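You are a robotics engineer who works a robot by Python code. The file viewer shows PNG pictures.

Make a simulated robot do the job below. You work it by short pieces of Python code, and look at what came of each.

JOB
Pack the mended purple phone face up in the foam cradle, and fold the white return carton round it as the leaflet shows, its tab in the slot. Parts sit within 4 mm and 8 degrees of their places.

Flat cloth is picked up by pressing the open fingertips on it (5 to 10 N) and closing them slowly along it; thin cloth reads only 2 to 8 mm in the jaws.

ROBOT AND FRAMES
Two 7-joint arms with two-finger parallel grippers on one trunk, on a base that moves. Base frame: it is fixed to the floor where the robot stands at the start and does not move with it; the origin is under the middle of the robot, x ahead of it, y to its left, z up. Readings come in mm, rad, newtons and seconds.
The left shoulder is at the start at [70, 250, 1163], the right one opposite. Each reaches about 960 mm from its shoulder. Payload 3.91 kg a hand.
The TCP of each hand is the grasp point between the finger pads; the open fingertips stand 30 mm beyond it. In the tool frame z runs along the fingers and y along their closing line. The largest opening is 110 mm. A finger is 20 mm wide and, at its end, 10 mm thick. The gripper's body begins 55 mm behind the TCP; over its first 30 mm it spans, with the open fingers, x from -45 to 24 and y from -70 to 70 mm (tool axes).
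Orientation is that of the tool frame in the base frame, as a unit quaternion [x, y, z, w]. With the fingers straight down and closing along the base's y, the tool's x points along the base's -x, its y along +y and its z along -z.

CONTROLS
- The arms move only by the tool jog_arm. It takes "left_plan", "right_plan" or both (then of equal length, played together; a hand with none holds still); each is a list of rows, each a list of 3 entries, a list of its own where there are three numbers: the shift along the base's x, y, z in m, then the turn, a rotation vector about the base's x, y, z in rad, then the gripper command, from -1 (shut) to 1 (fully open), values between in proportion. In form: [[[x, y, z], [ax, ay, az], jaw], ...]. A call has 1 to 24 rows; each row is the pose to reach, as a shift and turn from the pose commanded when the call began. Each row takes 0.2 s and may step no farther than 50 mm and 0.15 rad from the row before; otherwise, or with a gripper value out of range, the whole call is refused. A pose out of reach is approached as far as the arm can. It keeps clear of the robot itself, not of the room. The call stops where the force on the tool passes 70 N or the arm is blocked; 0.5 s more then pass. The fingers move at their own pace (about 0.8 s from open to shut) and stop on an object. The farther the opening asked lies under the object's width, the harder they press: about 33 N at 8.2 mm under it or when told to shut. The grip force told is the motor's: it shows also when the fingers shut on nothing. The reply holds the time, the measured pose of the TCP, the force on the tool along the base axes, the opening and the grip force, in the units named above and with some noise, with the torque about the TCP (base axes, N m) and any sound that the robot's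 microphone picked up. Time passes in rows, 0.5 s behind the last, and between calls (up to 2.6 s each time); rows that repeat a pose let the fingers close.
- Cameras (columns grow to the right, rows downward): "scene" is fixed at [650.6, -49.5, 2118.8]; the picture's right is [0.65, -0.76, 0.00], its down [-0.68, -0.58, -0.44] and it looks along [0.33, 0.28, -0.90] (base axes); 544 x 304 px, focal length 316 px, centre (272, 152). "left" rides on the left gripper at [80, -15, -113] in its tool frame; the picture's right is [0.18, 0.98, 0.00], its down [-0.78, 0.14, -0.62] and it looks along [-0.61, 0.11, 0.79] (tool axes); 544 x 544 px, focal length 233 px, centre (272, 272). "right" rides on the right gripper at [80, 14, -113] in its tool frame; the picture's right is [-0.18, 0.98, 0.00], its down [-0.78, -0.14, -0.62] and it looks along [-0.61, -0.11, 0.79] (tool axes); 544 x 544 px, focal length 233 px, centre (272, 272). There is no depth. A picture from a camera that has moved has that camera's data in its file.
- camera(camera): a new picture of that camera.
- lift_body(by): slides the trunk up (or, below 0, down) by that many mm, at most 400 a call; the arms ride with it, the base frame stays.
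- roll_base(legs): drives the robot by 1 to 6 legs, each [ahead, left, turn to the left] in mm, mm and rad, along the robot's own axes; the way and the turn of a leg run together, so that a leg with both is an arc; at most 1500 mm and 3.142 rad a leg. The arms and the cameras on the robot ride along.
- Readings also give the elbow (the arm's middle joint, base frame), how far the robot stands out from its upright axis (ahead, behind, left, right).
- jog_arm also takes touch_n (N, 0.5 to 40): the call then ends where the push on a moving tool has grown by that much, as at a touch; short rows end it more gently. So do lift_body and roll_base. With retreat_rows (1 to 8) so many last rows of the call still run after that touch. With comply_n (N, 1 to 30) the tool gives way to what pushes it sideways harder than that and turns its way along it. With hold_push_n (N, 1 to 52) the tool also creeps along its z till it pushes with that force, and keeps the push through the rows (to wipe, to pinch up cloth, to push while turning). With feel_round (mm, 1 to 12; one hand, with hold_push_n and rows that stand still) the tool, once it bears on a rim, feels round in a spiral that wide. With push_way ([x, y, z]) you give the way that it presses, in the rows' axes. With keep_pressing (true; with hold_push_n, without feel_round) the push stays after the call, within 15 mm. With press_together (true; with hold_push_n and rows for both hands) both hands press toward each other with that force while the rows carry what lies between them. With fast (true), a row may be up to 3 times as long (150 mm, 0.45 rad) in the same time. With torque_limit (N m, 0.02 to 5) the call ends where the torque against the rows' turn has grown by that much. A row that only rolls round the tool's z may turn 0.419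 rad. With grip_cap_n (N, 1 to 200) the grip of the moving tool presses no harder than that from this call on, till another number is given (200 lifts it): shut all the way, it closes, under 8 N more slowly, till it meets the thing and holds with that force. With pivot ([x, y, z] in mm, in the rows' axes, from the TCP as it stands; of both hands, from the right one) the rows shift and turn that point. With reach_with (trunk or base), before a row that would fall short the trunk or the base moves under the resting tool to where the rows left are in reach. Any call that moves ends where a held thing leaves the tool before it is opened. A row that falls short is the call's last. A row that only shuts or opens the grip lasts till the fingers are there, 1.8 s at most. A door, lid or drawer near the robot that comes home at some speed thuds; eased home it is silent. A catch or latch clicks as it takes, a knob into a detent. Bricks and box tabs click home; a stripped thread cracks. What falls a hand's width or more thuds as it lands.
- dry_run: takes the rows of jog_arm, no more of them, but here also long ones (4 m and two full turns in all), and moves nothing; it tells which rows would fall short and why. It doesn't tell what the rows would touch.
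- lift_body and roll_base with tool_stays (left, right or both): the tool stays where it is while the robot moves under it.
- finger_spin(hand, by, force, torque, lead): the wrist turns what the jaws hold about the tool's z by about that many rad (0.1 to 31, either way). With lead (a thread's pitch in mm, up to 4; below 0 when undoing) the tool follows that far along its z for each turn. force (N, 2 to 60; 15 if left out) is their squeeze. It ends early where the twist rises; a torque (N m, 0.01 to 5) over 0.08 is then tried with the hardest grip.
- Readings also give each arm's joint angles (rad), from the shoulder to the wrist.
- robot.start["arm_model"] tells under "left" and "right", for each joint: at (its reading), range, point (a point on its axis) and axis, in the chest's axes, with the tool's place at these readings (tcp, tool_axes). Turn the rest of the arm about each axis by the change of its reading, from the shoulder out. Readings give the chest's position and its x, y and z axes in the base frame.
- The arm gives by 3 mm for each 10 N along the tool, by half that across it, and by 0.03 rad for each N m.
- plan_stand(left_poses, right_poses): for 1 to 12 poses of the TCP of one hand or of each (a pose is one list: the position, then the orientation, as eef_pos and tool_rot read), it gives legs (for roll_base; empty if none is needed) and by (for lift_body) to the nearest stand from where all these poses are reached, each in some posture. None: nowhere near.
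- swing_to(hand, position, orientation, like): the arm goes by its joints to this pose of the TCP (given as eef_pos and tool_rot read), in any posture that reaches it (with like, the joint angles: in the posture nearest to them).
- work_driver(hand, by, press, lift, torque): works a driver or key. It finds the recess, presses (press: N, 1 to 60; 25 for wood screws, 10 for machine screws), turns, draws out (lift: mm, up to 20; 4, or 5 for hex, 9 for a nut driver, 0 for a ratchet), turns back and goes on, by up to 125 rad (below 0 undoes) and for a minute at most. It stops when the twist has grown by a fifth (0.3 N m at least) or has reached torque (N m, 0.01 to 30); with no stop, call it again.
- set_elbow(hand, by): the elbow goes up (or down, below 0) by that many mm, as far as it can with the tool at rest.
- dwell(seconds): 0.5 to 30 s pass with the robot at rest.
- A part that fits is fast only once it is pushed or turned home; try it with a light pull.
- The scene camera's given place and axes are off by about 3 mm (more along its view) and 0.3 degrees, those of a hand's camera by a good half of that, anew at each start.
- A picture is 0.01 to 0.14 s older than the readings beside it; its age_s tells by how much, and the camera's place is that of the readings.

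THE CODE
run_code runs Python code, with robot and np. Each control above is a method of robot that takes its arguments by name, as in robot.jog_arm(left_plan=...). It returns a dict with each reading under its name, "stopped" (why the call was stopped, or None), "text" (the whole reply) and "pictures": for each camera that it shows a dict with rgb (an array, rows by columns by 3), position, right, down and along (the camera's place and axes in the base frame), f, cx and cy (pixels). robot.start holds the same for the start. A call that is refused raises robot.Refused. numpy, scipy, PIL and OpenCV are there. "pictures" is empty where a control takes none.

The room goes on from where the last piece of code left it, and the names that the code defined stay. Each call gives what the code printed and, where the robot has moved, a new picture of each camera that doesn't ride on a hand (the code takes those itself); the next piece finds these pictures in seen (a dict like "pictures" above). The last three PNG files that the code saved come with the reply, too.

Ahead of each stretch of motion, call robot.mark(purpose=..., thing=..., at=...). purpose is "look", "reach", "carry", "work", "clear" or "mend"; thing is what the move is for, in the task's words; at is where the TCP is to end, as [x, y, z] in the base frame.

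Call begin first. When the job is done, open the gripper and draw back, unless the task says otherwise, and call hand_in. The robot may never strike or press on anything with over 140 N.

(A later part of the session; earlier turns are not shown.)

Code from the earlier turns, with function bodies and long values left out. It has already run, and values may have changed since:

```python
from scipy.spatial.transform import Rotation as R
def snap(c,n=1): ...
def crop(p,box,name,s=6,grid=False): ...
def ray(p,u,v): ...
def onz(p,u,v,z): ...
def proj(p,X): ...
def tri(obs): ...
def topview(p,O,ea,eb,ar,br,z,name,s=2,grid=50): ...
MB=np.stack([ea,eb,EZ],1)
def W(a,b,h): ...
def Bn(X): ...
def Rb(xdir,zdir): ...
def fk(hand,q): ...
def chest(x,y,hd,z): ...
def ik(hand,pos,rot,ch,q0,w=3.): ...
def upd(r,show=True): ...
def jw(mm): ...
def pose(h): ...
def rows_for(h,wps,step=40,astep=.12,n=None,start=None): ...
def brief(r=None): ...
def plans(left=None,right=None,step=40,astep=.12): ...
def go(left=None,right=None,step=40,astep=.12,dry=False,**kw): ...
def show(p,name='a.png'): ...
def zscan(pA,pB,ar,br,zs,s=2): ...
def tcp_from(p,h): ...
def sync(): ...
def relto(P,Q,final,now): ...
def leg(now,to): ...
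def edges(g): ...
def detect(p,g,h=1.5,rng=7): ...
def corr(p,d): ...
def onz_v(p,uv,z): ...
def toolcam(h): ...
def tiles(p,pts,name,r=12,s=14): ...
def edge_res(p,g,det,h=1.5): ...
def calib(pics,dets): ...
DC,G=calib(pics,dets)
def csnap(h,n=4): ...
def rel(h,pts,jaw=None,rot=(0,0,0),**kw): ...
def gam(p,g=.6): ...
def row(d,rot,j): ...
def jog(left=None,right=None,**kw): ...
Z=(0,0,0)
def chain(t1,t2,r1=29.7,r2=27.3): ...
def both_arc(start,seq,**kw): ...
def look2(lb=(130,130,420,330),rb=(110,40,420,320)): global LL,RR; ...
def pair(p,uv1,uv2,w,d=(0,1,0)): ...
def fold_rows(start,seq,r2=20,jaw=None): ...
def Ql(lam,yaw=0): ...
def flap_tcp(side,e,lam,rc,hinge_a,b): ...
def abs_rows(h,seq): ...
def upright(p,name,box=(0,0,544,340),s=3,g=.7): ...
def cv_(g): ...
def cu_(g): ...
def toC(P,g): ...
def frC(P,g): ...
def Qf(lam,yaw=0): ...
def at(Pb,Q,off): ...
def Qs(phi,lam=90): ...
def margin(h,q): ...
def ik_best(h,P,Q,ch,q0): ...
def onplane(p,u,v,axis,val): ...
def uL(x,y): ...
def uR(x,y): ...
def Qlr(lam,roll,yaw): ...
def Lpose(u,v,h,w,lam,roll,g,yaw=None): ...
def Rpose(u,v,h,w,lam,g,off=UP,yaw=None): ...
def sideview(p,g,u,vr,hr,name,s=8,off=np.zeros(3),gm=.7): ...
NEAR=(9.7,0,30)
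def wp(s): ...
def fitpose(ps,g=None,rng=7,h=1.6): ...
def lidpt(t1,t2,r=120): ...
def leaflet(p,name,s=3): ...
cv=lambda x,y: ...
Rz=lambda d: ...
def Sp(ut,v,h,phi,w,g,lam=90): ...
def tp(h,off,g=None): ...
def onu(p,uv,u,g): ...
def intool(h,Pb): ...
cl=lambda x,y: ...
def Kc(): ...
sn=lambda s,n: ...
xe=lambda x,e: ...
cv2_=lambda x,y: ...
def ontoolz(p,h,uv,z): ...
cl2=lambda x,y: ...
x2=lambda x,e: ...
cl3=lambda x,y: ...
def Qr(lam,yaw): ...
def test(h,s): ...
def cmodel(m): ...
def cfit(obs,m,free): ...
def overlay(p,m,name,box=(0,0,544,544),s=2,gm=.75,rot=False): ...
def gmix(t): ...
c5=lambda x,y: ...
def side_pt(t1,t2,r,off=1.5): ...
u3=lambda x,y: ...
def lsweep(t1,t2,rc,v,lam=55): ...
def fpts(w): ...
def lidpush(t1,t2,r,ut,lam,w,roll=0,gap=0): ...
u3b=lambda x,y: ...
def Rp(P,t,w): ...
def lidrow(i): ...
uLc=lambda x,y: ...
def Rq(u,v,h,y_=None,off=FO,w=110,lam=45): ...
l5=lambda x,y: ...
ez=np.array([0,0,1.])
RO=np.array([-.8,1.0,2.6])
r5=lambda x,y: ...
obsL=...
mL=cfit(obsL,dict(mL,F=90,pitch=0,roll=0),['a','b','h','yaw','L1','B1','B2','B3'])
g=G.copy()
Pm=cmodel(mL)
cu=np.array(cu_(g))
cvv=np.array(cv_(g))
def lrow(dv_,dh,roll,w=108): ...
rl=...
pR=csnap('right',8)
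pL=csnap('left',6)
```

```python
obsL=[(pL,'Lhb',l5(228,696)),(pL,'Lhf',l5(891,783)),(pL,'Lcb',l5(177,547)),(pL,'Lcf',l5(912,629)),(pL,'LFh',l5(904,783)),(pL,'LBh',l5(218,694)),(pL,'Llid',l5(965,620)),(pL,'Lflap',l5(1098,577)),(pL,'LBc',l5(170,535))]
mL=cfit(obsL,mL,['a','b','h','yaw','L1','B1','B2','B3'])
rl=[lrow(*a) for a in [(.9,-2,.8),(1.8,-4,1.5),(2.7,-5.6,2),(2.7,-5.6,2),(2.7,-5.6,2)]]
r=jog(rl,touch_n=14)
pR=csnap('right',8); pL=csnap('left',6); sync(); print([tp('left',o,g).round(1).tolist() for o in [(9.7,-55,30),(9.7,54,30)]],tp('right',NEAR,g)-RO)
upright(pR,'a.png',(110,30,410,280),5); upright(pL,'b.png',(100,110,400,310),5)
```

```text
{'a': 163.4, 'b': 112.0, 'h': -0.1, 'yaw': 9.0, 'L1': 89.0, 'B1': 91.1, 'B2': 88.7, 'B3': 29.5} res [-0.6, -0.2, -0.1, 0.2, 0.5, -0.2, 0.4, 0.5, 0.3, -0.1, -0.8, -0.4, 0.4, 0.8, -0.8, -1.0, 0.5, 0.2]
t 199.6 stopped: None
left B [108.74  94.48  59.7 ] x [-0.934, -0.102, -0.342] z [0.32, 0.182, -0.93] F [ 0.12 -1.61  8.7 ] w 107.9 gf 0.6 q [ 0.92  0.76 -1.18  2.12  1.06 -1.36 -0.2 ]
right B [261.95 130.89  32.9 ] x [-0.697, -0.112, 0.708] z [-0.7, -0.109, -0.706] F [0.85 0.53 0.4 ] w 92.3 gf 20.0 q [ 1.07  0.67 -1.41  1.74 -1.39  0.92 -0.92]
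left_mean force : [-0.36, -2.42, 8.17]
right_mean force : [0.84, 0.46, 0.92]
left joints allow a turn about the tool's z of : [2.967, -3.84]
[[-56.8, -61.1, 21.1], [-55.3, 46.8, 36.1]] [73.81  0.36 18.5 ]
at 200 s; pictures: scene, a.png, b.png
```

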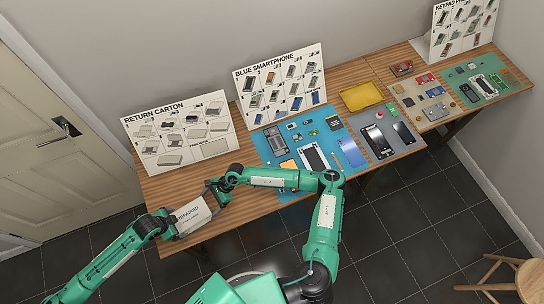

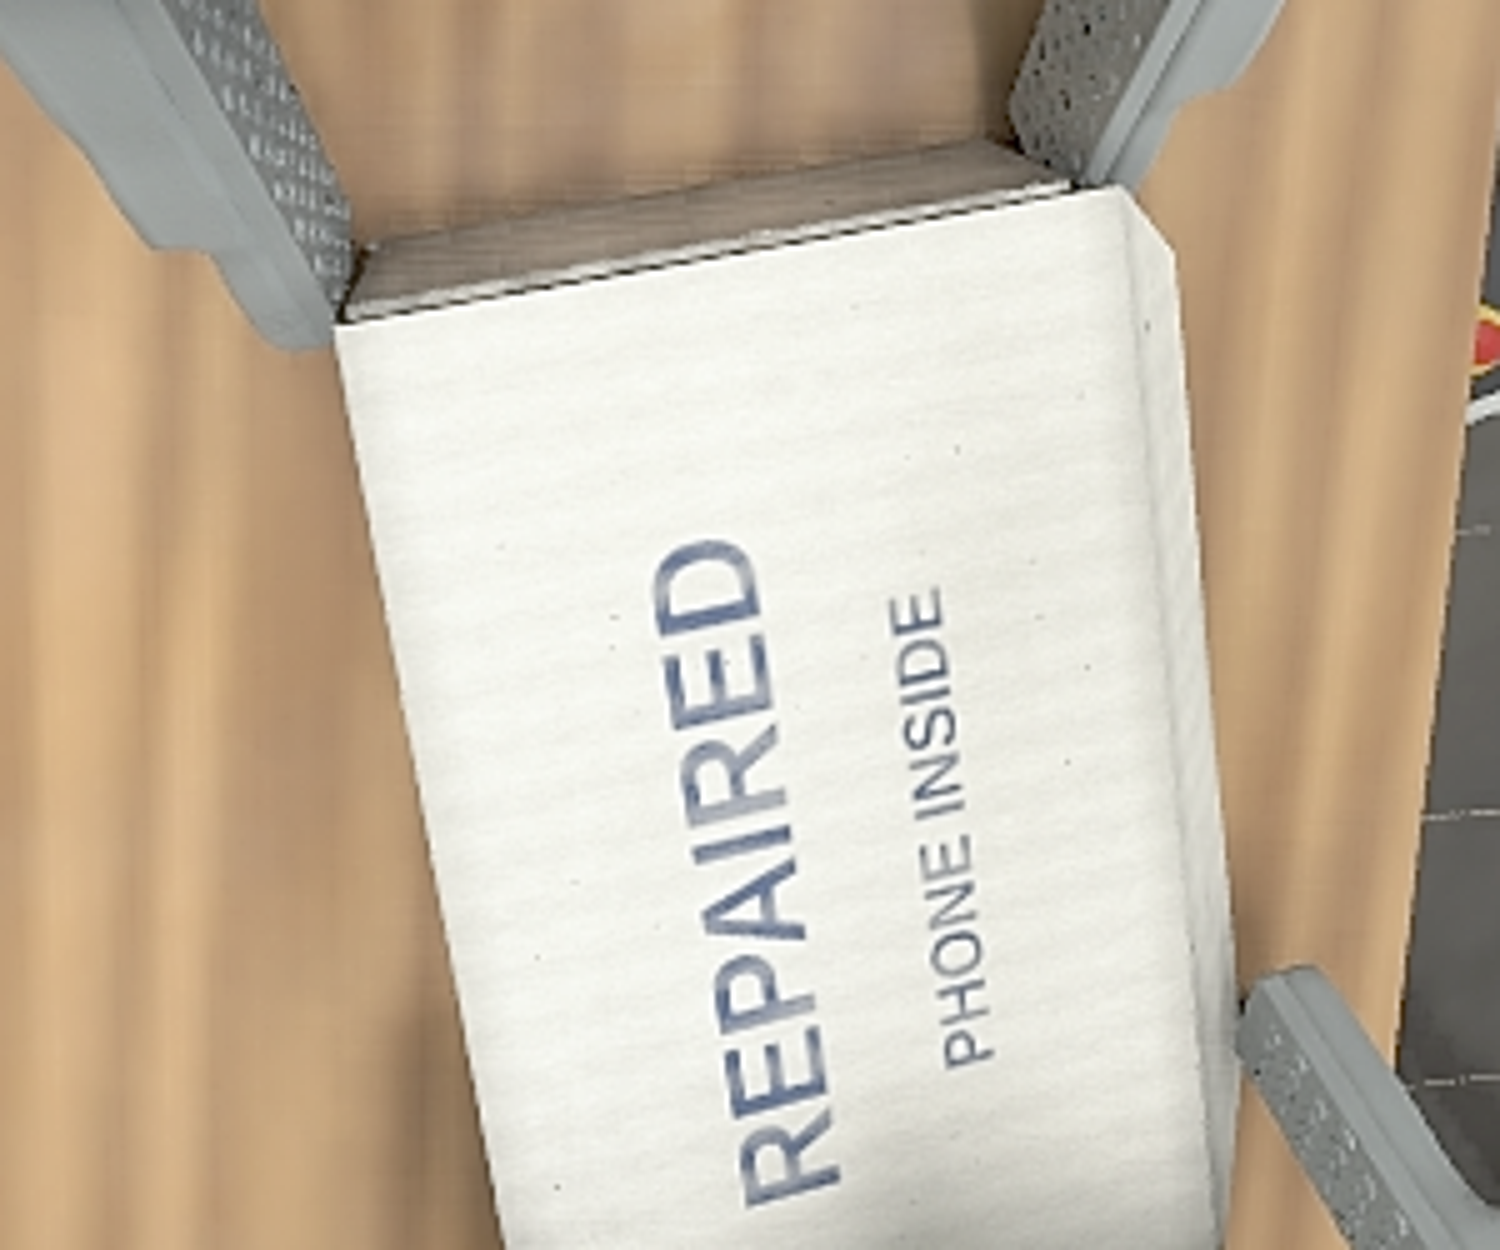

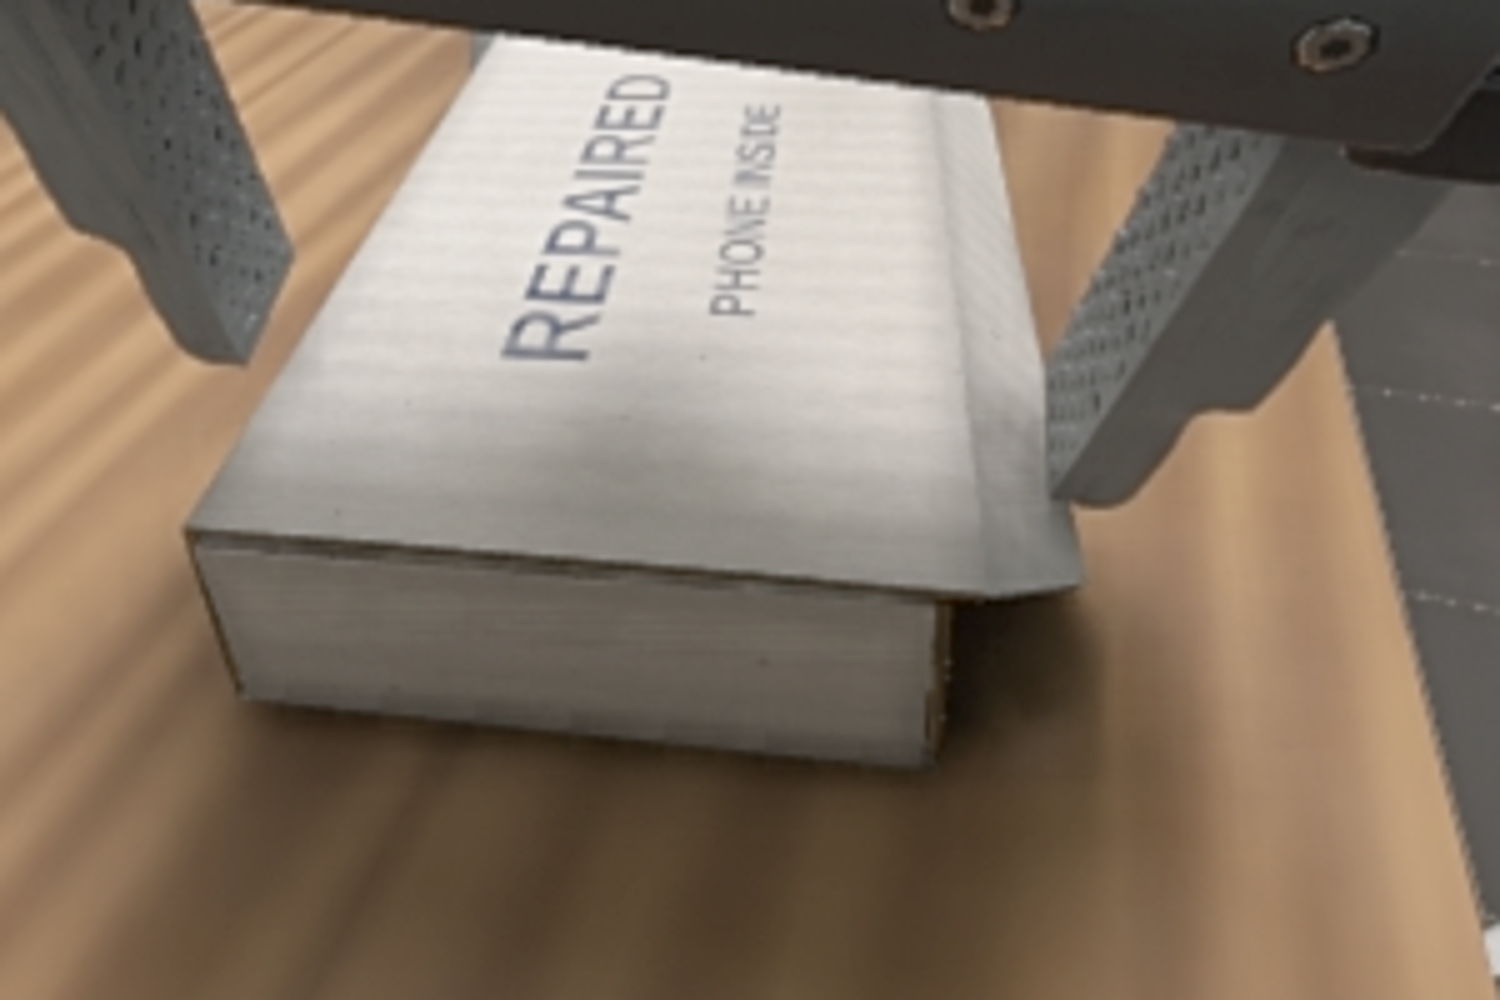

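```python
obsL=[(pL,'Lhb',l5(252,694)),(pL,'Lhf',l5(919,766)),(pL,'Lcb',l5(196,541)),(pL,'Lcf',l5(935,607)),(pL,'LFh',l5(932,766)),(pL,'LBh',l5(242,692)),(pL,'Llid',l5(988,596)),(pL,'Lflap',l5(1080,583)),(pL,'LBc',l5(188,529))]
mL=cfit(obsL,mL,['a','b','h','yaw','L1','B1','B2','B3'])
g=G.copy(); g[:3]=[mL['a'],mL['b'],np.radians(mL['yaw'])]
print([tp('left',o,g).round(1).tolist() for o in [(9.7,-55,30),(9.7,54.1,30),(-9.7,54.1,30)]]); Pm=cmodel(mL); print(toC(Pm['Llid'],g),toC(Pm['Lflap'],g),toC(Pm['Ltab'],g),toC(Pm['LBc'],g))
print(toC(onplane(pL,*l5(186,528),2,33),g),toC(onplane(pL,*l5(495,37),2,33),g))
M=R.from_rotvec([0,0,-g[2]]).as_matrix()@MB.T@pose('left')[1].as_matrix(); print(M[:,1].round(4).tolist())
```

```text
{'a': 164.4, 'b': 111.6, 'h': -0.5, 'yaw': 9.2, 'L1': 89.1, 'B1': 91.2, 'B2': 88.6, 'B3': 49.8} res [-0.4, 0.0, -0.2, 0.0, 0.5, -0.3, 0.4, 0.5, 0.2, -0.2, -0.7, -0.2, 0.1, 0.8, -0.4, -0.9, 0.3, 0.1]
[[-55.7, -60.4, 21.1], [-55.7, 47.7, 36.1], [-37.5, 46.8, 42.7]]
[-80.9  -49.57  32.03] [-65.   -63.35  15.79] [-17.   -55.96   9.81] [-80.9   44.63  31.75]
[-81.88  43.81  33.  ] [64.95 46.44 33.  ]
[0.0001, 0.9906, 0.1368]
at 200 s; pictures: none, as the robot has not moved
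```

```python
cu=np.array(cu_(g)); cvv=np.array(cv_(g))
rl=[lrow(*a) for a in [(.3,-.8,-2.5),(.7,-2,-5.5),(1.2,-4,-7.6),(1.7,-7,-8.3),(2.1,-10,-8.3),(2.4,-12.5,-8.3),(2.4,-12.5,-8.3),(2.4,-12.5,-8.3)]]
robot.mark(purpose='work',thing="carton's lid flap",at=(pose('left')[0]+np.array(rl[-1][0])*1000).tolist())
r=jog(rl,touch_n=12)
pR=csnap('right',8); pL=csnap('left',6); sync(); print([tp('left',o,g).round(1).tolist() for o in [(9.7,-55,30),(9.7,54,30)]],tp('right',NEAR,g)-RO)
upright(pR,'a.png',(110,30,410,280),5); upright(pL,'b.png',(100,110,400,310),5)
```

```text
t 201.4 stopped: None
left B [106.88 102.59  36.7 ] x [-0.926, -0.147, -0.347] z [0.342, 0.059, -0.938] F [ 0.52 -2.2   3.2 ] w 108.5 gf 2.5 q [ 0.9   0.74 -1.17  2.01  1.19 -1.35 -0.27]
right B [262.4  131.78  32.7 ] x [-0.696, -0.107, 0.71] z [-0.702, -0.106, -0.705] F [ 0.87  2.99 -0.2 ] w 92.3 gf 20.7 q [ 1.07  0.67 -1.41  1.74 -1.39  0.91 -0.91]
left_mean force : [-0.79, -2.05, 2.94]
right_mean force : [1.79, 1.72, -0.03]
left joints allow a turn about the tool's z of : [2.793, -3.665]
[[-55.7, -57.2, 6.2], [-55.6, 51.8, 6.7]] [73.34  4.02 17.36]
at 201 s; pictures: scene, a.png, b.png
```

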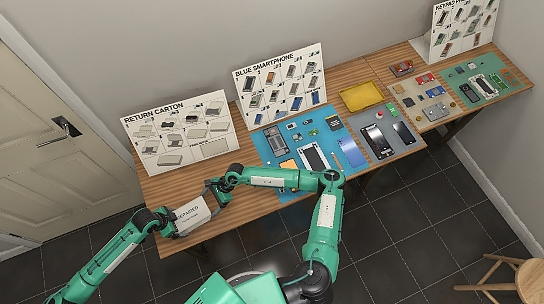

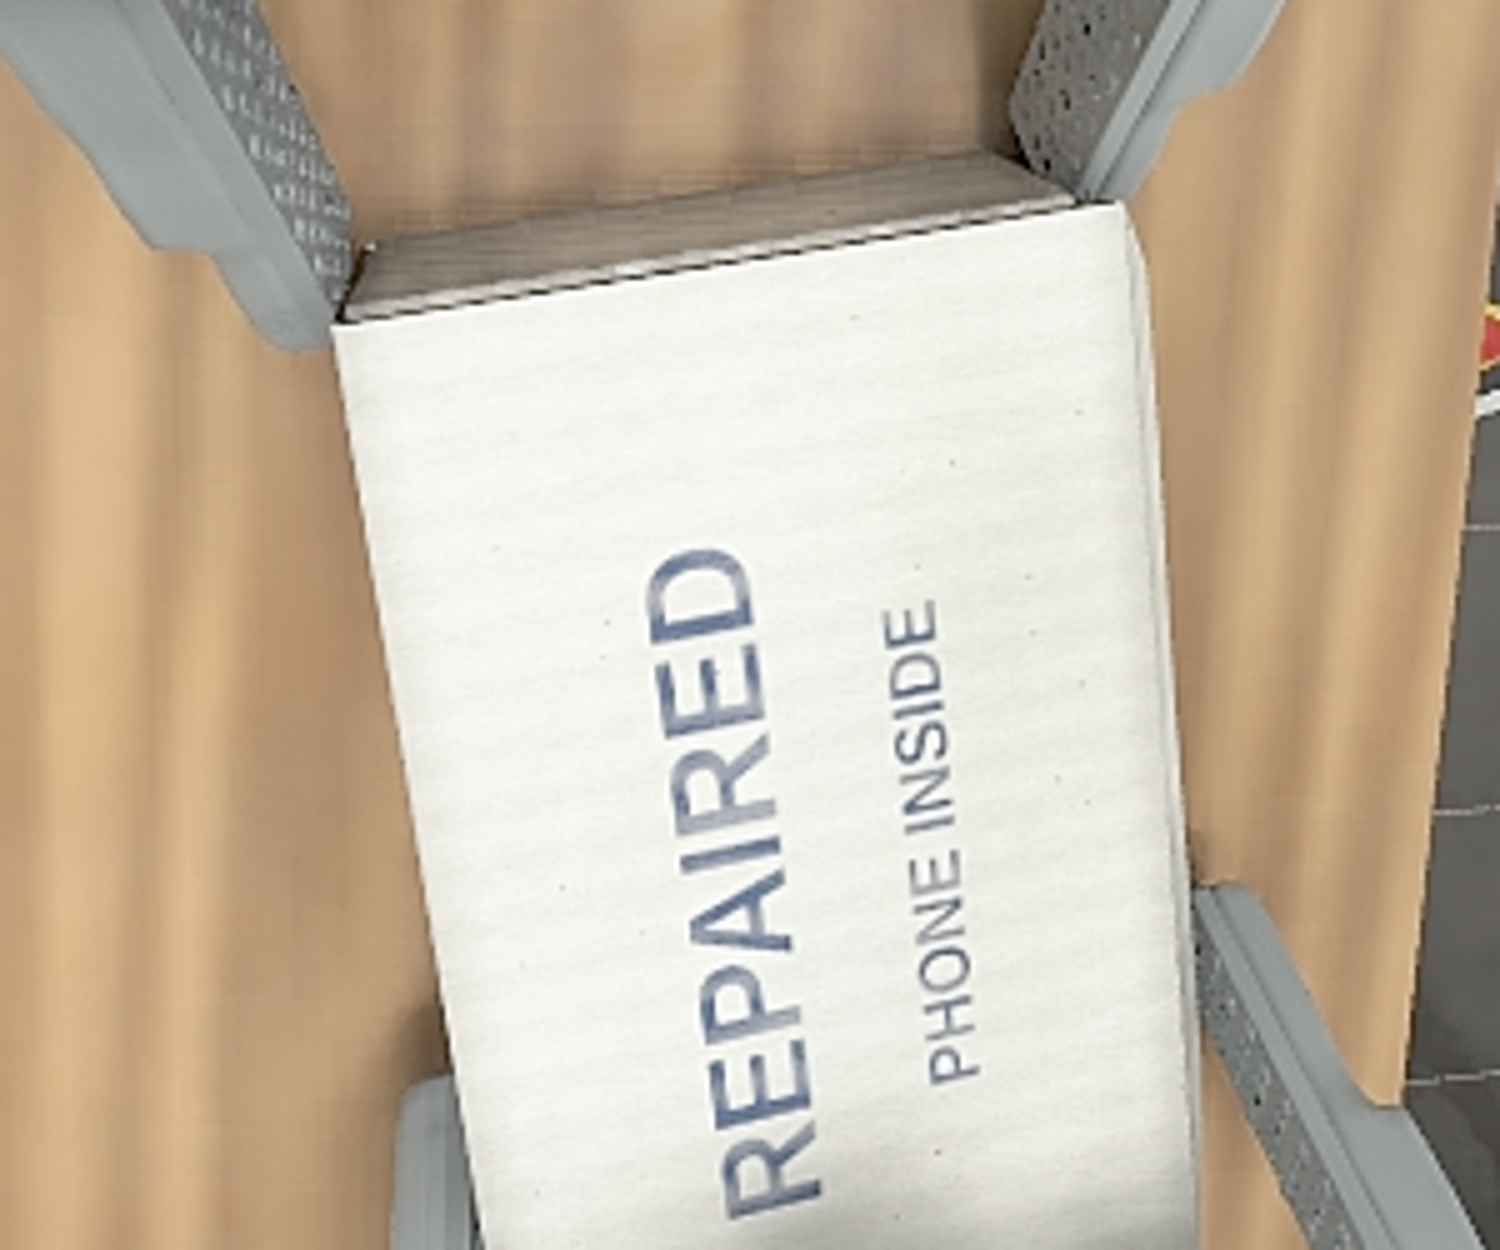

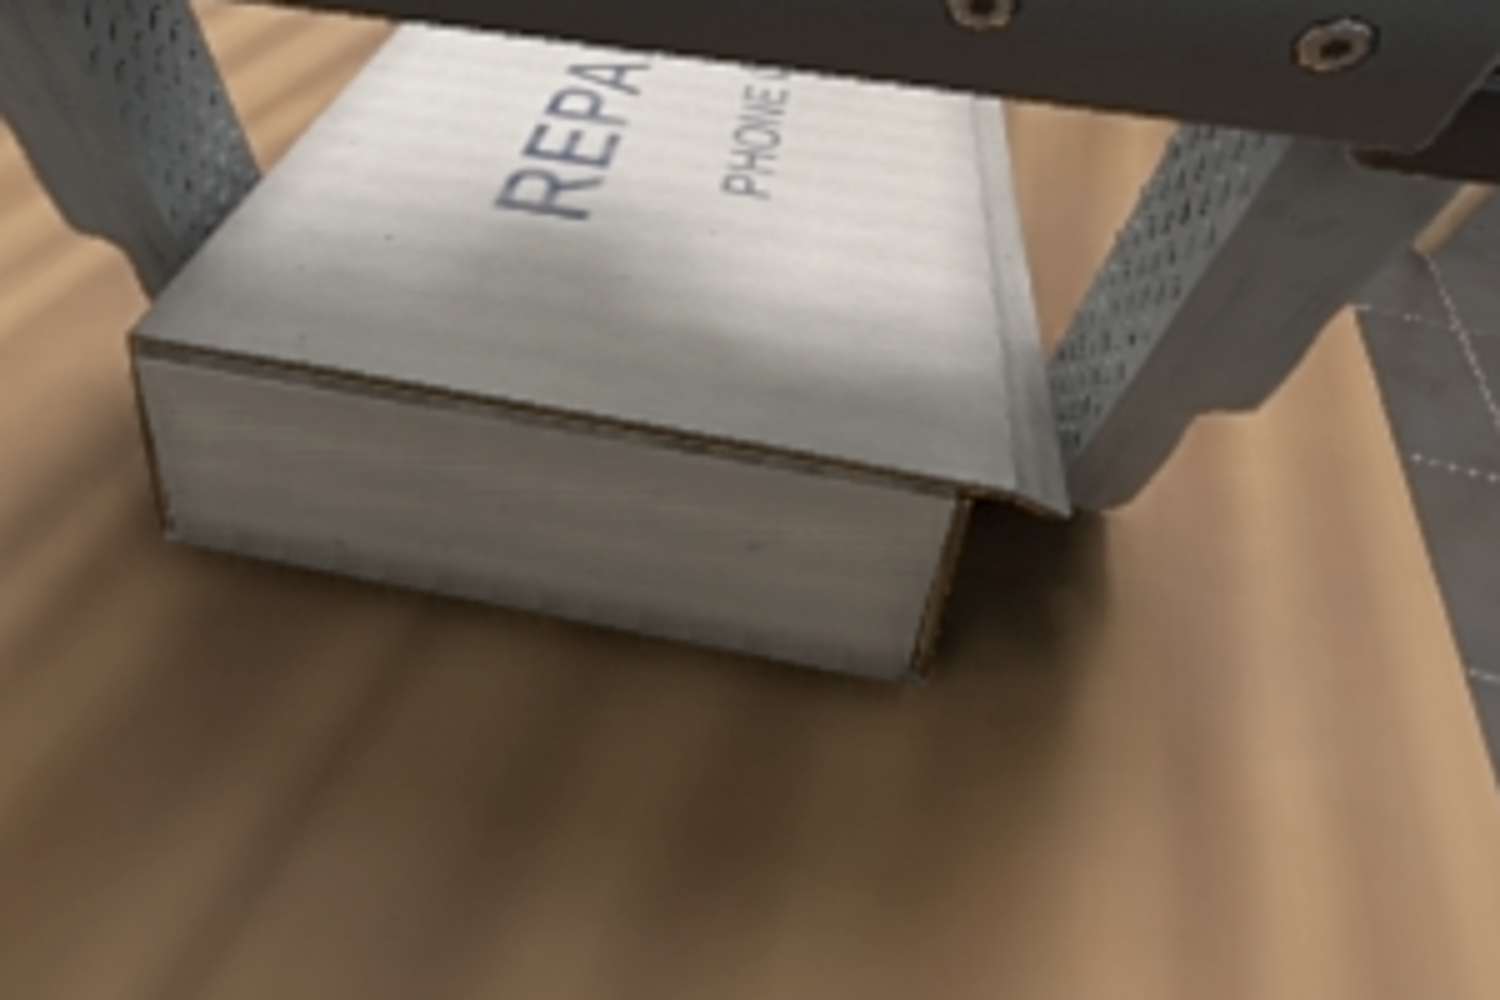

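```python
obsL=[(pL,'Lhb',l5(177,531)),(pL,'Lhf',l5(901,681)),(pL,'Lcb',l5(139,352)),(pL,'Lcf',l5(952,497)),(pL,'LFh',l5(916,681)),(pL,'LBh',l5(167,529)),(pL,'Llid',l5(1017,493)),(pL,'Lflap',l5(1069,516)),(pL,'LBc',l5(132,336))]
mL=cfit(obsL,mL,['a','b','h','yaw','L1','B1','B2','B3'])
g=G.copy(); g[:3]=[mL['a'],mL['b'],np.radians(mL['yaw'])]
print([tp('left',o,g).round(1).tolist() for o in [(9.7,-55.2,30),(9.7,54.3,30),(9.7,54.3,2)]]); Pm=cmodel(mL); print([(toC(Pm[k],g)-[0,0,mL['h']]).round(1).tolist() for k in ('Llid','Lflap','Ltab','LBc')])
print(toC(onplane(pL,*l5(130,334),2,33),g),toC(onplane(pL,*l5(397,27),2,33),g),toC(onplane(pL,*l5(1071,515),2,13),g),toC(onplane(pL,*l5(1000,100),2,13),g))
M=R.from_rotvec([0,0,-g[2]]).as_matrix()@MB.T@pose('left')[1].as_matrix(); print(M[:,1].round(4).tolist())
overlay(pL,mL,'a.png',(165,160,245,240),14,rot=True,gm=.6)
```

```text
{'a': 163.1, 'b': 115.1, 'h': 0.5, 'yaw': 7.7, 'L1': 89.1, 'B1': 91.7, 'B2': 88.3, 'B3': 58.2} res [-0.5, -0.6, -0.0, 0.3, 0.7, 0.5, -0.2, 0.1, 0.7, -0.2, -0.6, -0.6, 0.0, 0.5, -0.1, -0.6, 0.0, 0.5]
[[-53.4, -62.4, 6.2], [-56.1, 47.1, 6.7], [-65.8, 46.7, 33.0]]
[[-80.9, -49.8, 32.3], [-65.0, -61.1, 14.2], [-17.0, -52.9, 9.4], [-80.9, 44.4, 32.2]]
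[-81.32  44.28  33.  ] [ 2.66 46.13 33.  ] [-62.56 -61.92  13.  ] [ 47.68 -60.95  13.  ]
[-0.025, 0.9997, 0.005]
at 201 s; pictures: a.png
```

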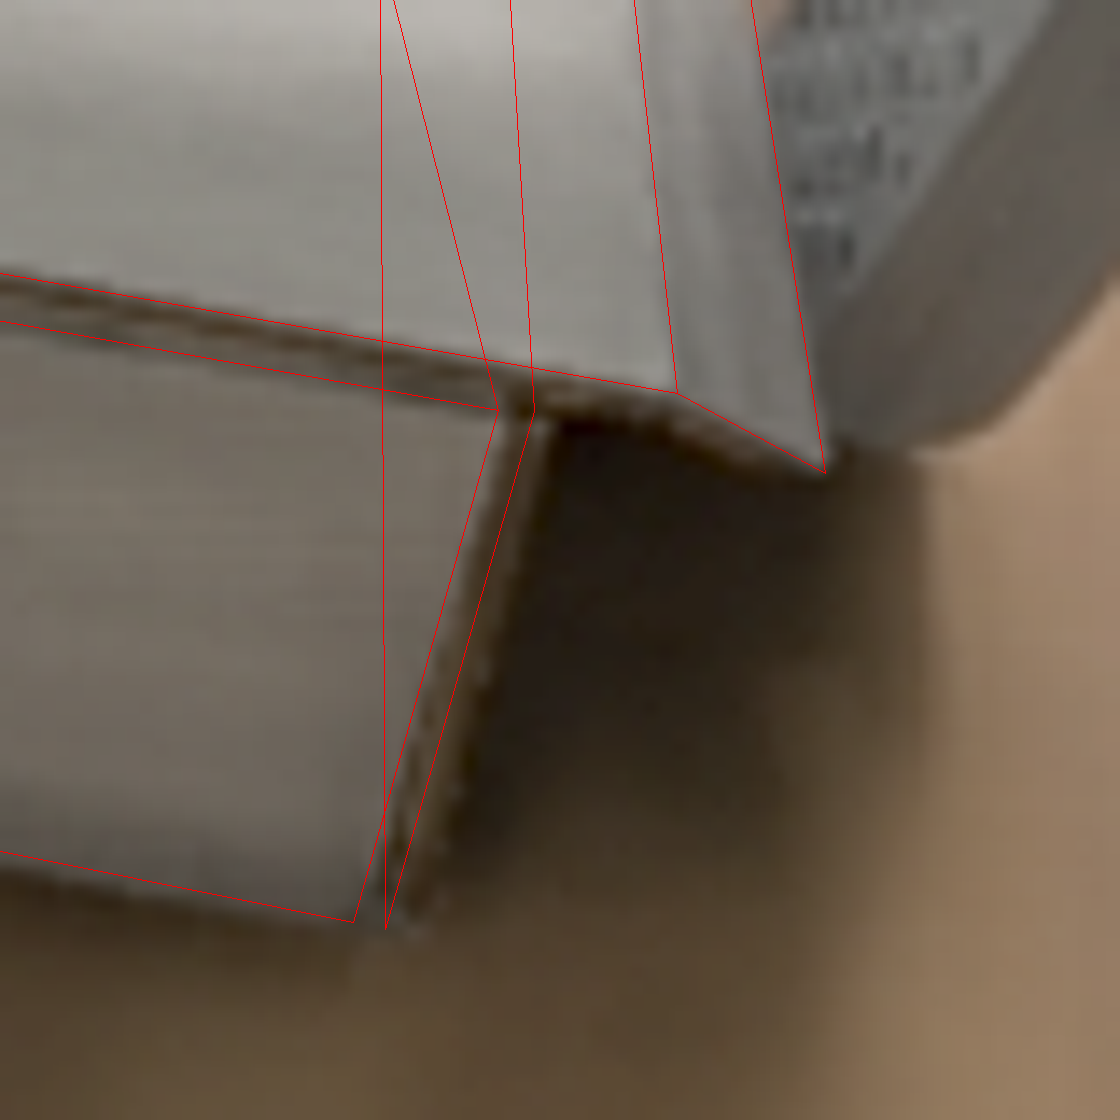

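```python
cu=np.array(cu_(g)); cvv=np.array(cv_(g))
rl=[row(cvv*a+ez*b,Z,jw(w)) for a,b,w in [(.4,-.2,104.5),(1.5,-.5,101),(2.4,-.8,97.5),(2.4,-.8,97.5),(2.4,-.8,97.5)]]
robot.mark(purpose='work',thing="carton's tab",at=(pose('left')[0]+np.array(rl[-1][0])*1000).tolist())
r=jog(rl)
pR=csnap('right',8); pL=csnap('left',6); sync(); print([tp('left',o,g).round(1).tolist() for o in [(9.7,0,30)]],tp('right',NEAR,g)-RO)
upright(pR,'a.png',(110,30,410,280),5); upright(pL,'b.png',(100,110,400,310),5)
```

```text
t 202.9 stopped: None
left B [106.32 105.1   36.9 ] x [-0.929, -0.147, -0.341] z [0.334, 0.067, -0.94] F [ 1.61 -0.33  2.  ] w 97.8 gf 3.7 q [ 0.91  0.74 -1.17  2.    1.18 -1.35 -0.27]
right B [262.04 130.93  32.8 ] x [-0.698, -0.108, 0.708] z [-0.699, -0.112, -0.706] F [-0.68 -1.56 -0.9 ] w 92.3 gf 20.0 q [ 1.07  0.67 -1.41  1.74 -1.39  0.92 -0.92]
left_mean force : [0.89, -0.94, 2.13]
right_mean force : [-0.46, 0.74, -0.24]
left joints allow a turn about the tool's z of : [2.793, -3.665]
[[-55.6, -4.0, 4.4]] [73.17  1.83 17.2 ]
at 203 s; pictures: scene, a.png, b.png
```

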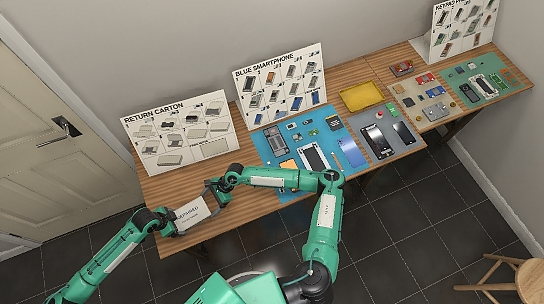

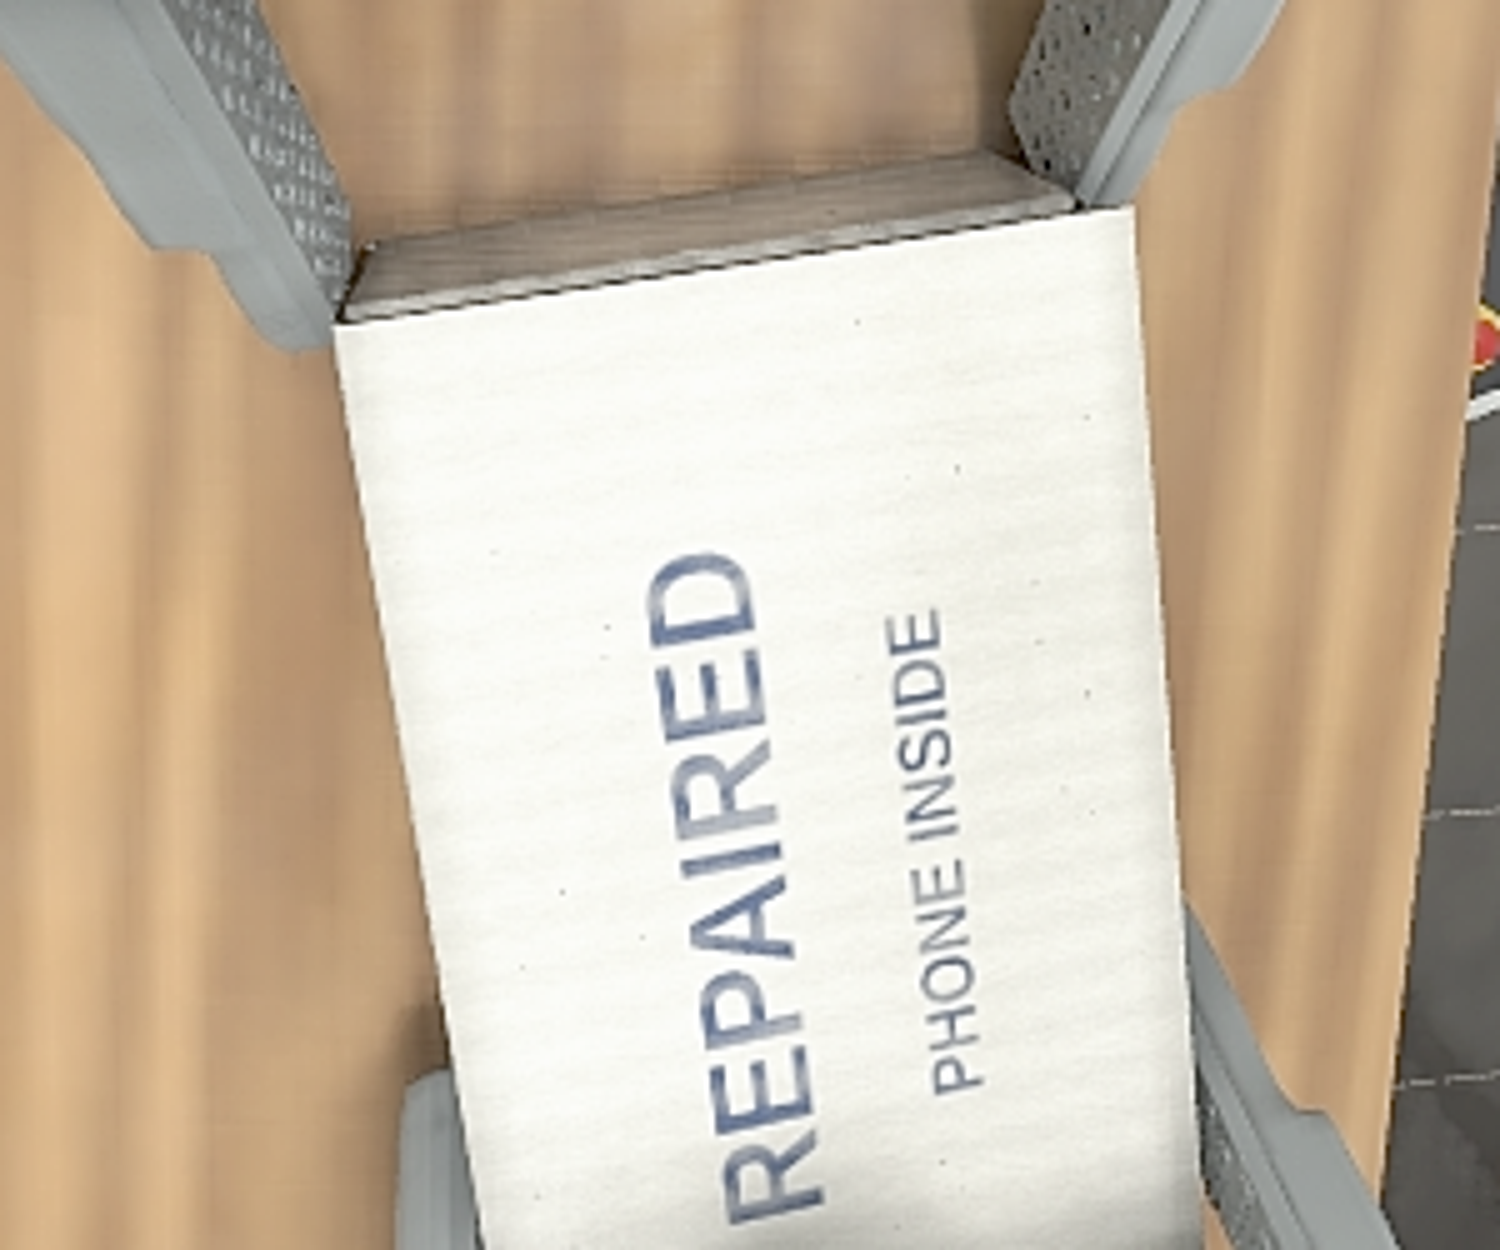

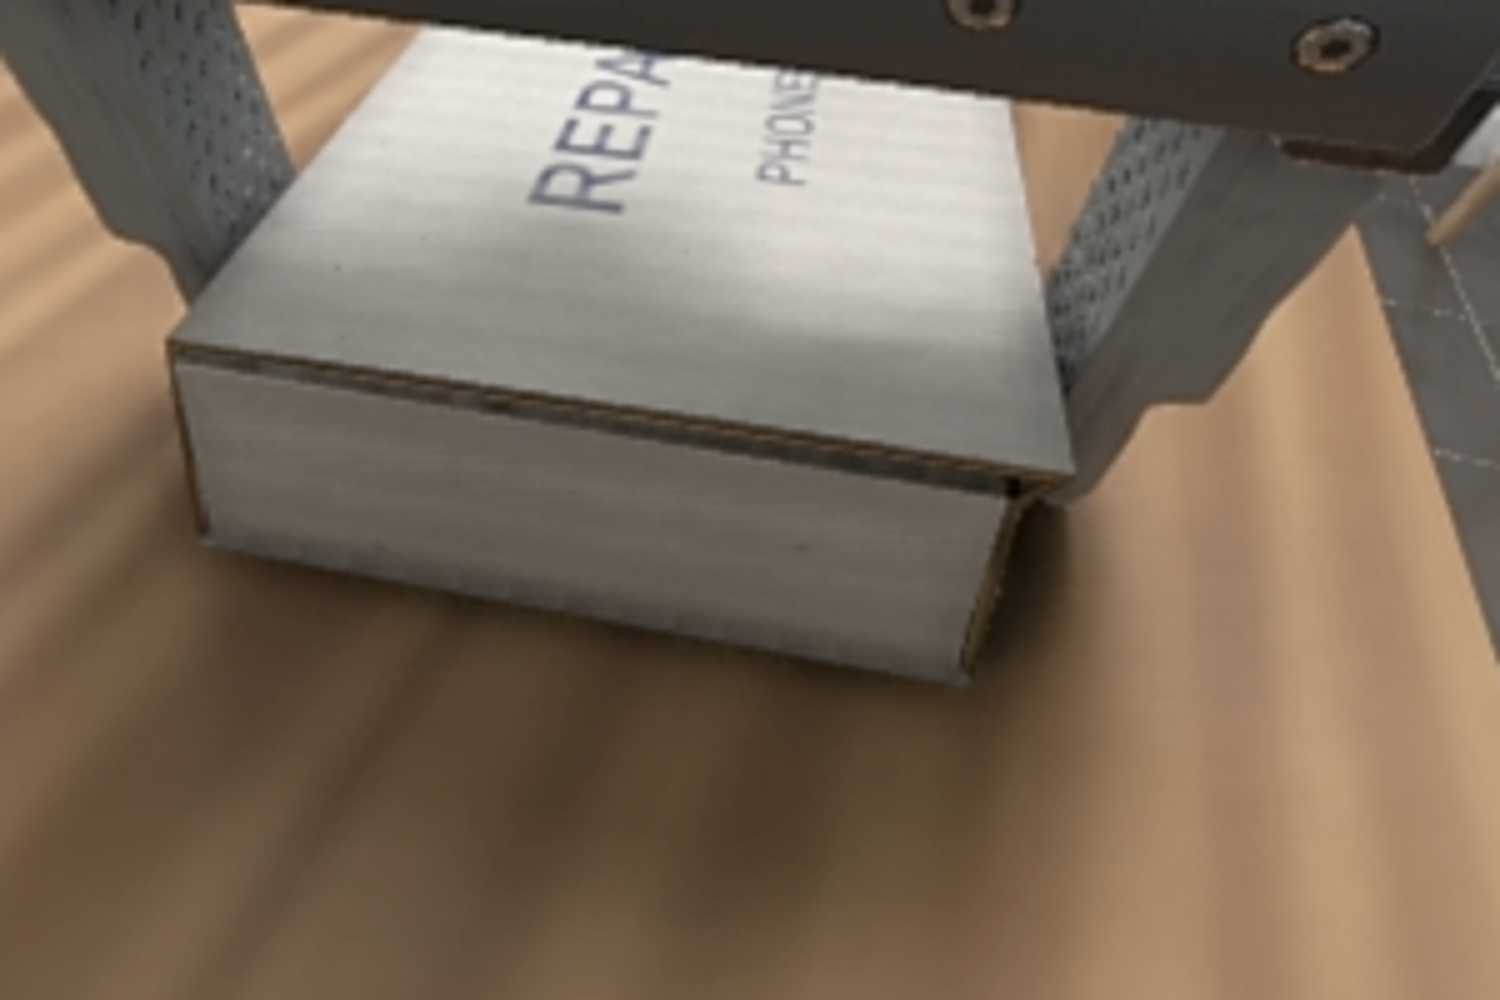

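```python
print([l for l in r['text'].splitlines() if 'ound' in l or 'click' in l or 'hear' in l])
obsL=[(pL,'Lhb',l5(213,541)),(pL,'Lhf',l5(951,683)),(pL,'Lcb',l5(176,358)),(pL,'Lcf',l5(1005,497)),(pL,'LFh',l5(965,683)),(pL,'LBh',l5(203,539)),(pL,'Llid',l5(1072,477)),(pL,'Lflap',l5(1020,513)),(pL,'LBc',l5(170,346))]
mL=cfit(obsL,mL,['a','b','h','yaw','L1','B1','B2','B3'])
g=G.copy(); g[:3]=[mL['a'],mL['b'],np.radians(mL['yaw'])]
print([tp('left',o,g).round(1).tolist() for o in [(9.7,-49.8,30),(9.7,49,30),(9.7,49,2)]]); Pm=cmodel(mL); print([(toC(Pm[k],g)-[0,0,mL['h']]).round(1).tolist() for k in ('Llid','Lflap','Ltab','LBc')])
overlay(pL,mL,'a.png',(165,160,245,240),14,rot=True,gm=.6); upright(pL,'b.png',(165,160,245,240),14,g=.5)
pS=snap('scene',12); crop(pS,(155,190,235,250),'c.png',14)
```

```text
[]
{'a': 162.2, 'b': 113.9, 'h': -0.7, 'yaw': 8.4, 'L1': 89.6, 'B1': 91.4, 'B2': 87.6, 'B3': 88.6} res [-0.6, -0.5, 0.3, 0.2, 0.3, 0.1, -0.2, 0.1, 0.8, -0.2, -0.6, -0.5, -0.4, -0.4, -0.0, 0.3, 0.4, 0.7]
[[-53.7, -52.1, 3.7], [-55.4, 46.7, 5.0], [-64.9, 46.2, 31.3]]
[[-80.9, -49.6, 34.0], [-65.0, -50.6, 12.7], [-17.0, -41.1, 12.5], [-80.9, 44.5, 32.2]]
at 203 s; pictures: a.png, b.png, c.png
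```

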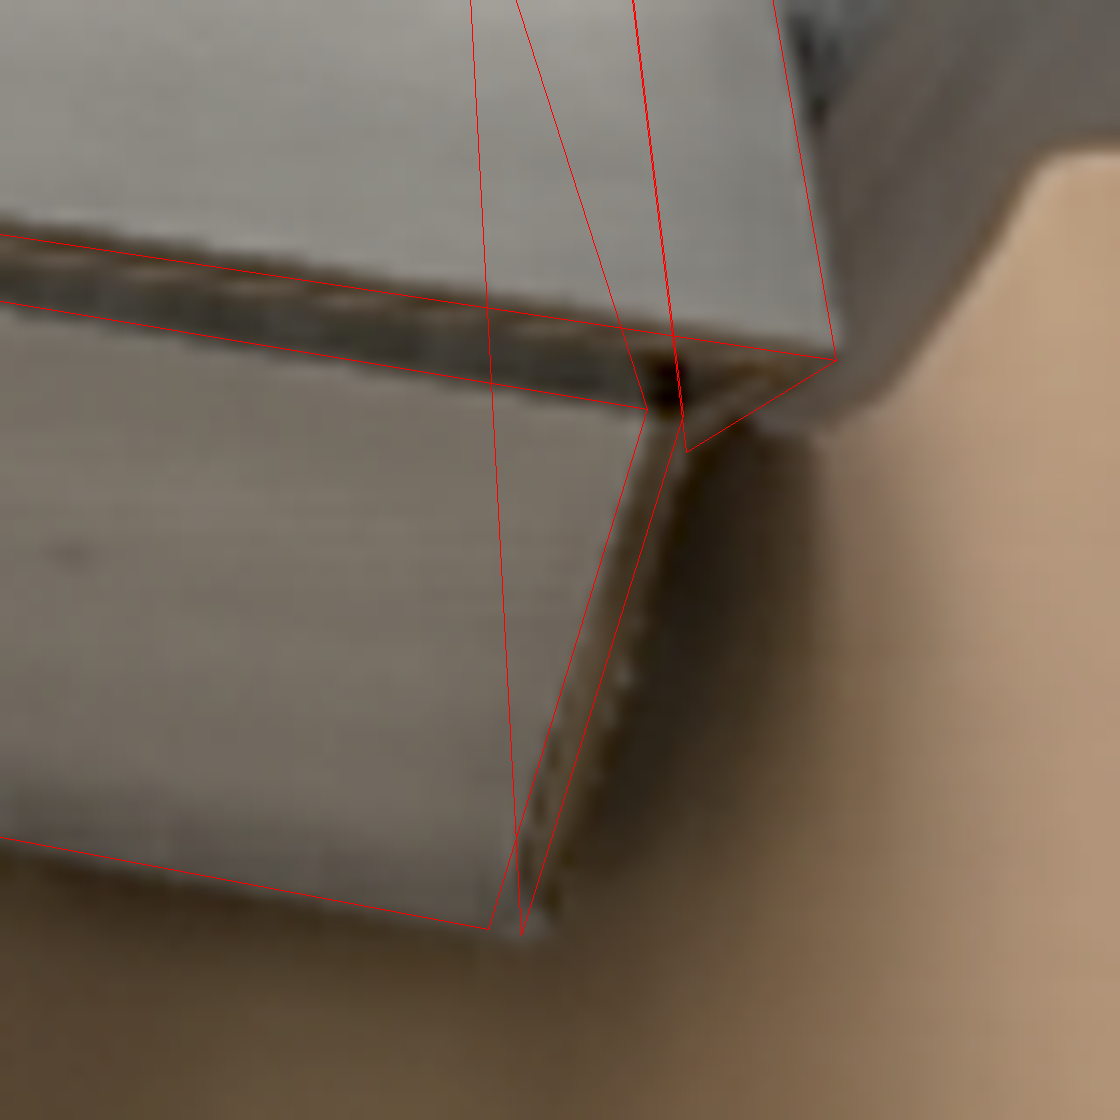

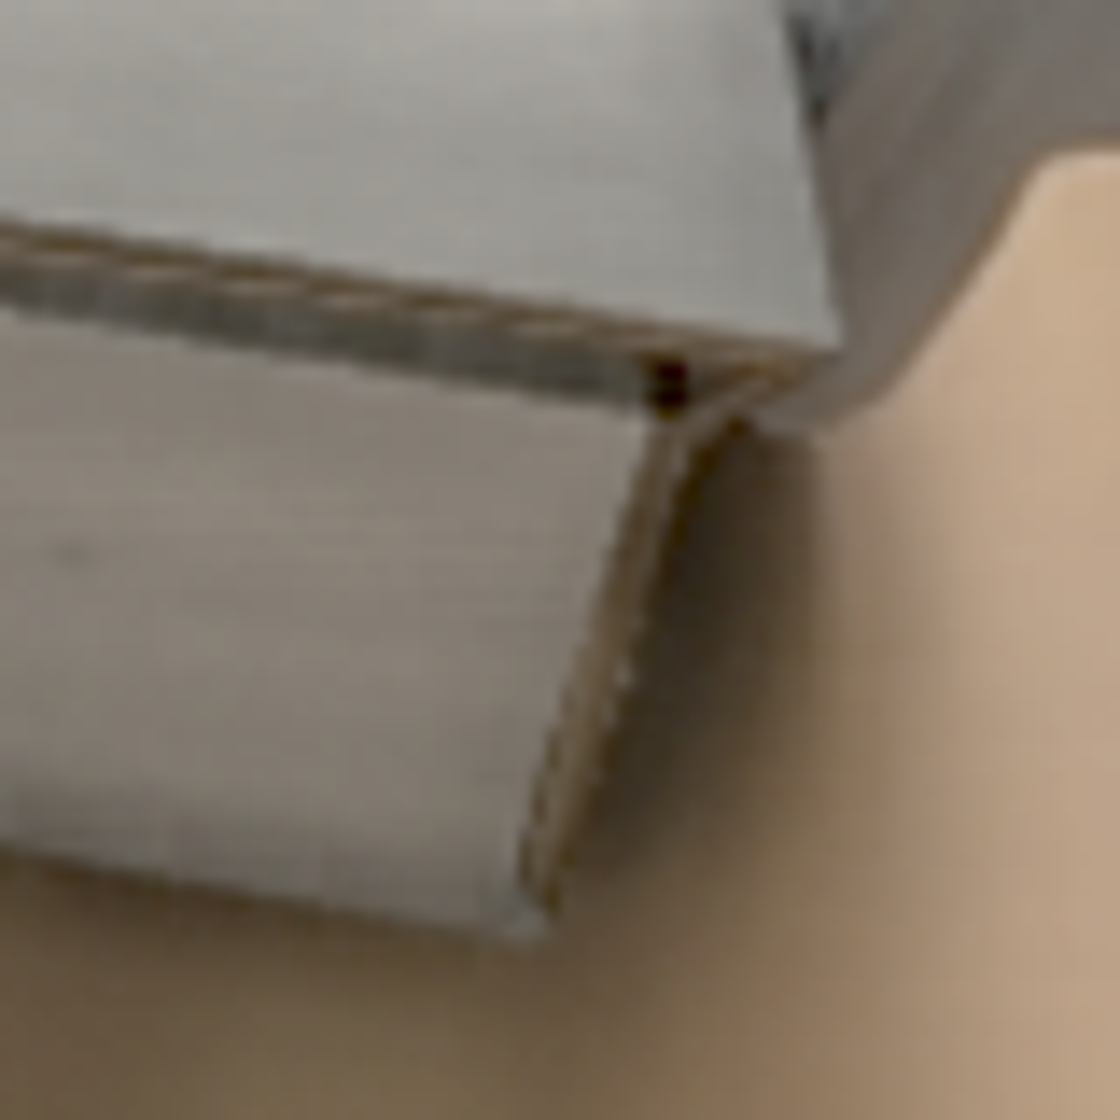

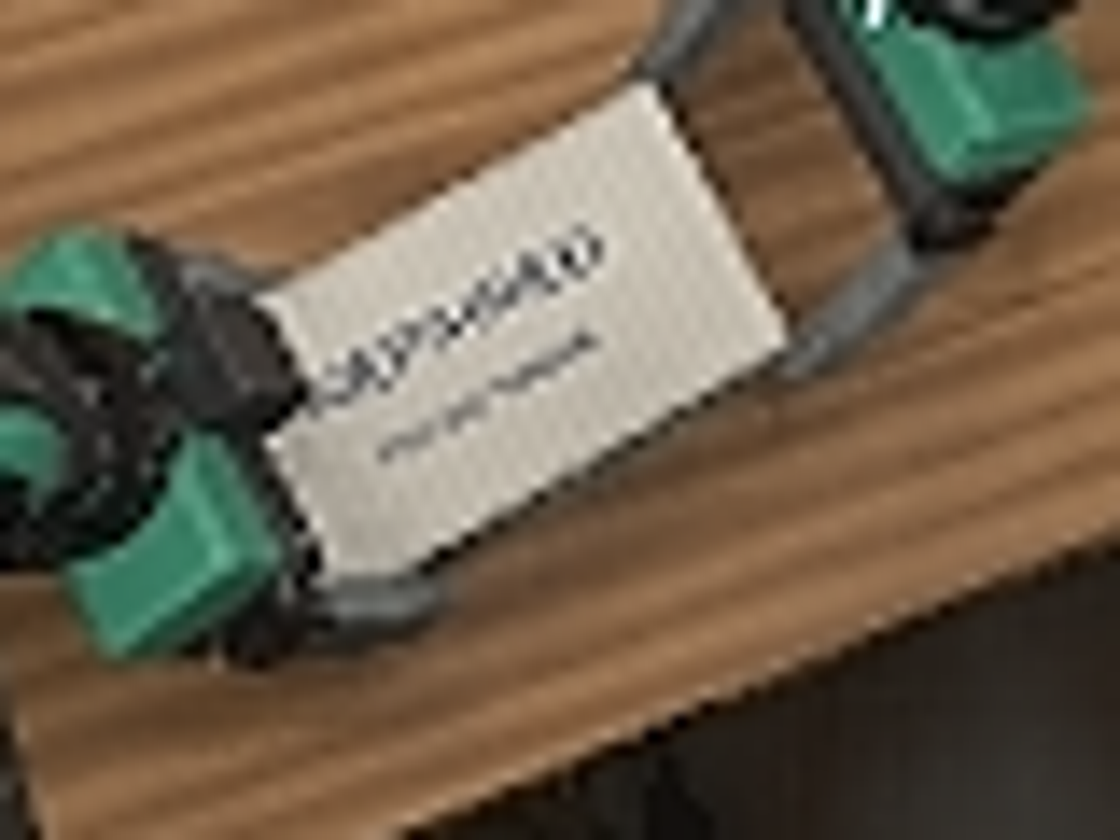

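```python
cu=np.array(cu_(g)); cvv=np.array(cv_(g))
rl=[row(cvv*a+ez*b,Z,jw(w)) for a,b,w in [(.1,-1.0,97.5),(.2,-1.7,97.5),(.7,-1.8,94.3),(1,-1.8,91),(1,-1.8,91),(1,-1.8,91)]]
r=jog(rl); print(r['text'].splitlines()[-3:])
pR=csnap('right',8); pL=csnap('left',6); sync(); print([tp('left',o,g).round(1).tolist() for o in [(9.7,0,30)]],tp('right',NEAR,g)-RO)
upright(pR,'a.png',(110,30,410,280),5); upright(pL,'b.png',(100,110,400,310),5); upright(pL,'c.png',(165,160,245,240),14,g=.5)
```

```text
t 204.5 stopped: None
left B [105.89 107.34  34.4 ] x [-0.929, -0.143, -0.342] z [0.335, 0.071, -0.94] F [ 2.67 -2.03  3.5 ] w 95.8 gf 18.2 q [ 0.9   0.74 -1.17  2.    1.18 -1.35 -0.28]
right B [261.77 131.25  32.8 ] x [-0.699, -0.105, 0.708] z [-0.699, -0.11, -0.706] F [-1.16  0.55 -0.5 ] w 92.4 gf 20.4 q [ 1.07  0.67 -1.41  1.74 -1.39  0.91 -0.91]
left_mean force : [1.34, -3.8, 2.38]
right_mean force : [-1.28, 2.32, 0.01]
left joints allow a turn about the tool's z of : [2.793, -3.665]
['stands out: [618.0, 290.0, 586.0, 559.0]', 'chest position: [507.9, -57.0, 1163.5]', 'chest axes: [[0.4525, 0.8918, -0.0035], [-0.8918, 0.4525, 0.0], [0.0016, 0.0031, 1.0]]']
[[-54.9, 0.8, 2.0]] [74.03  2.39 17.21]
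at 205 s; pictures: scene, a.png, b.png, c.png
```

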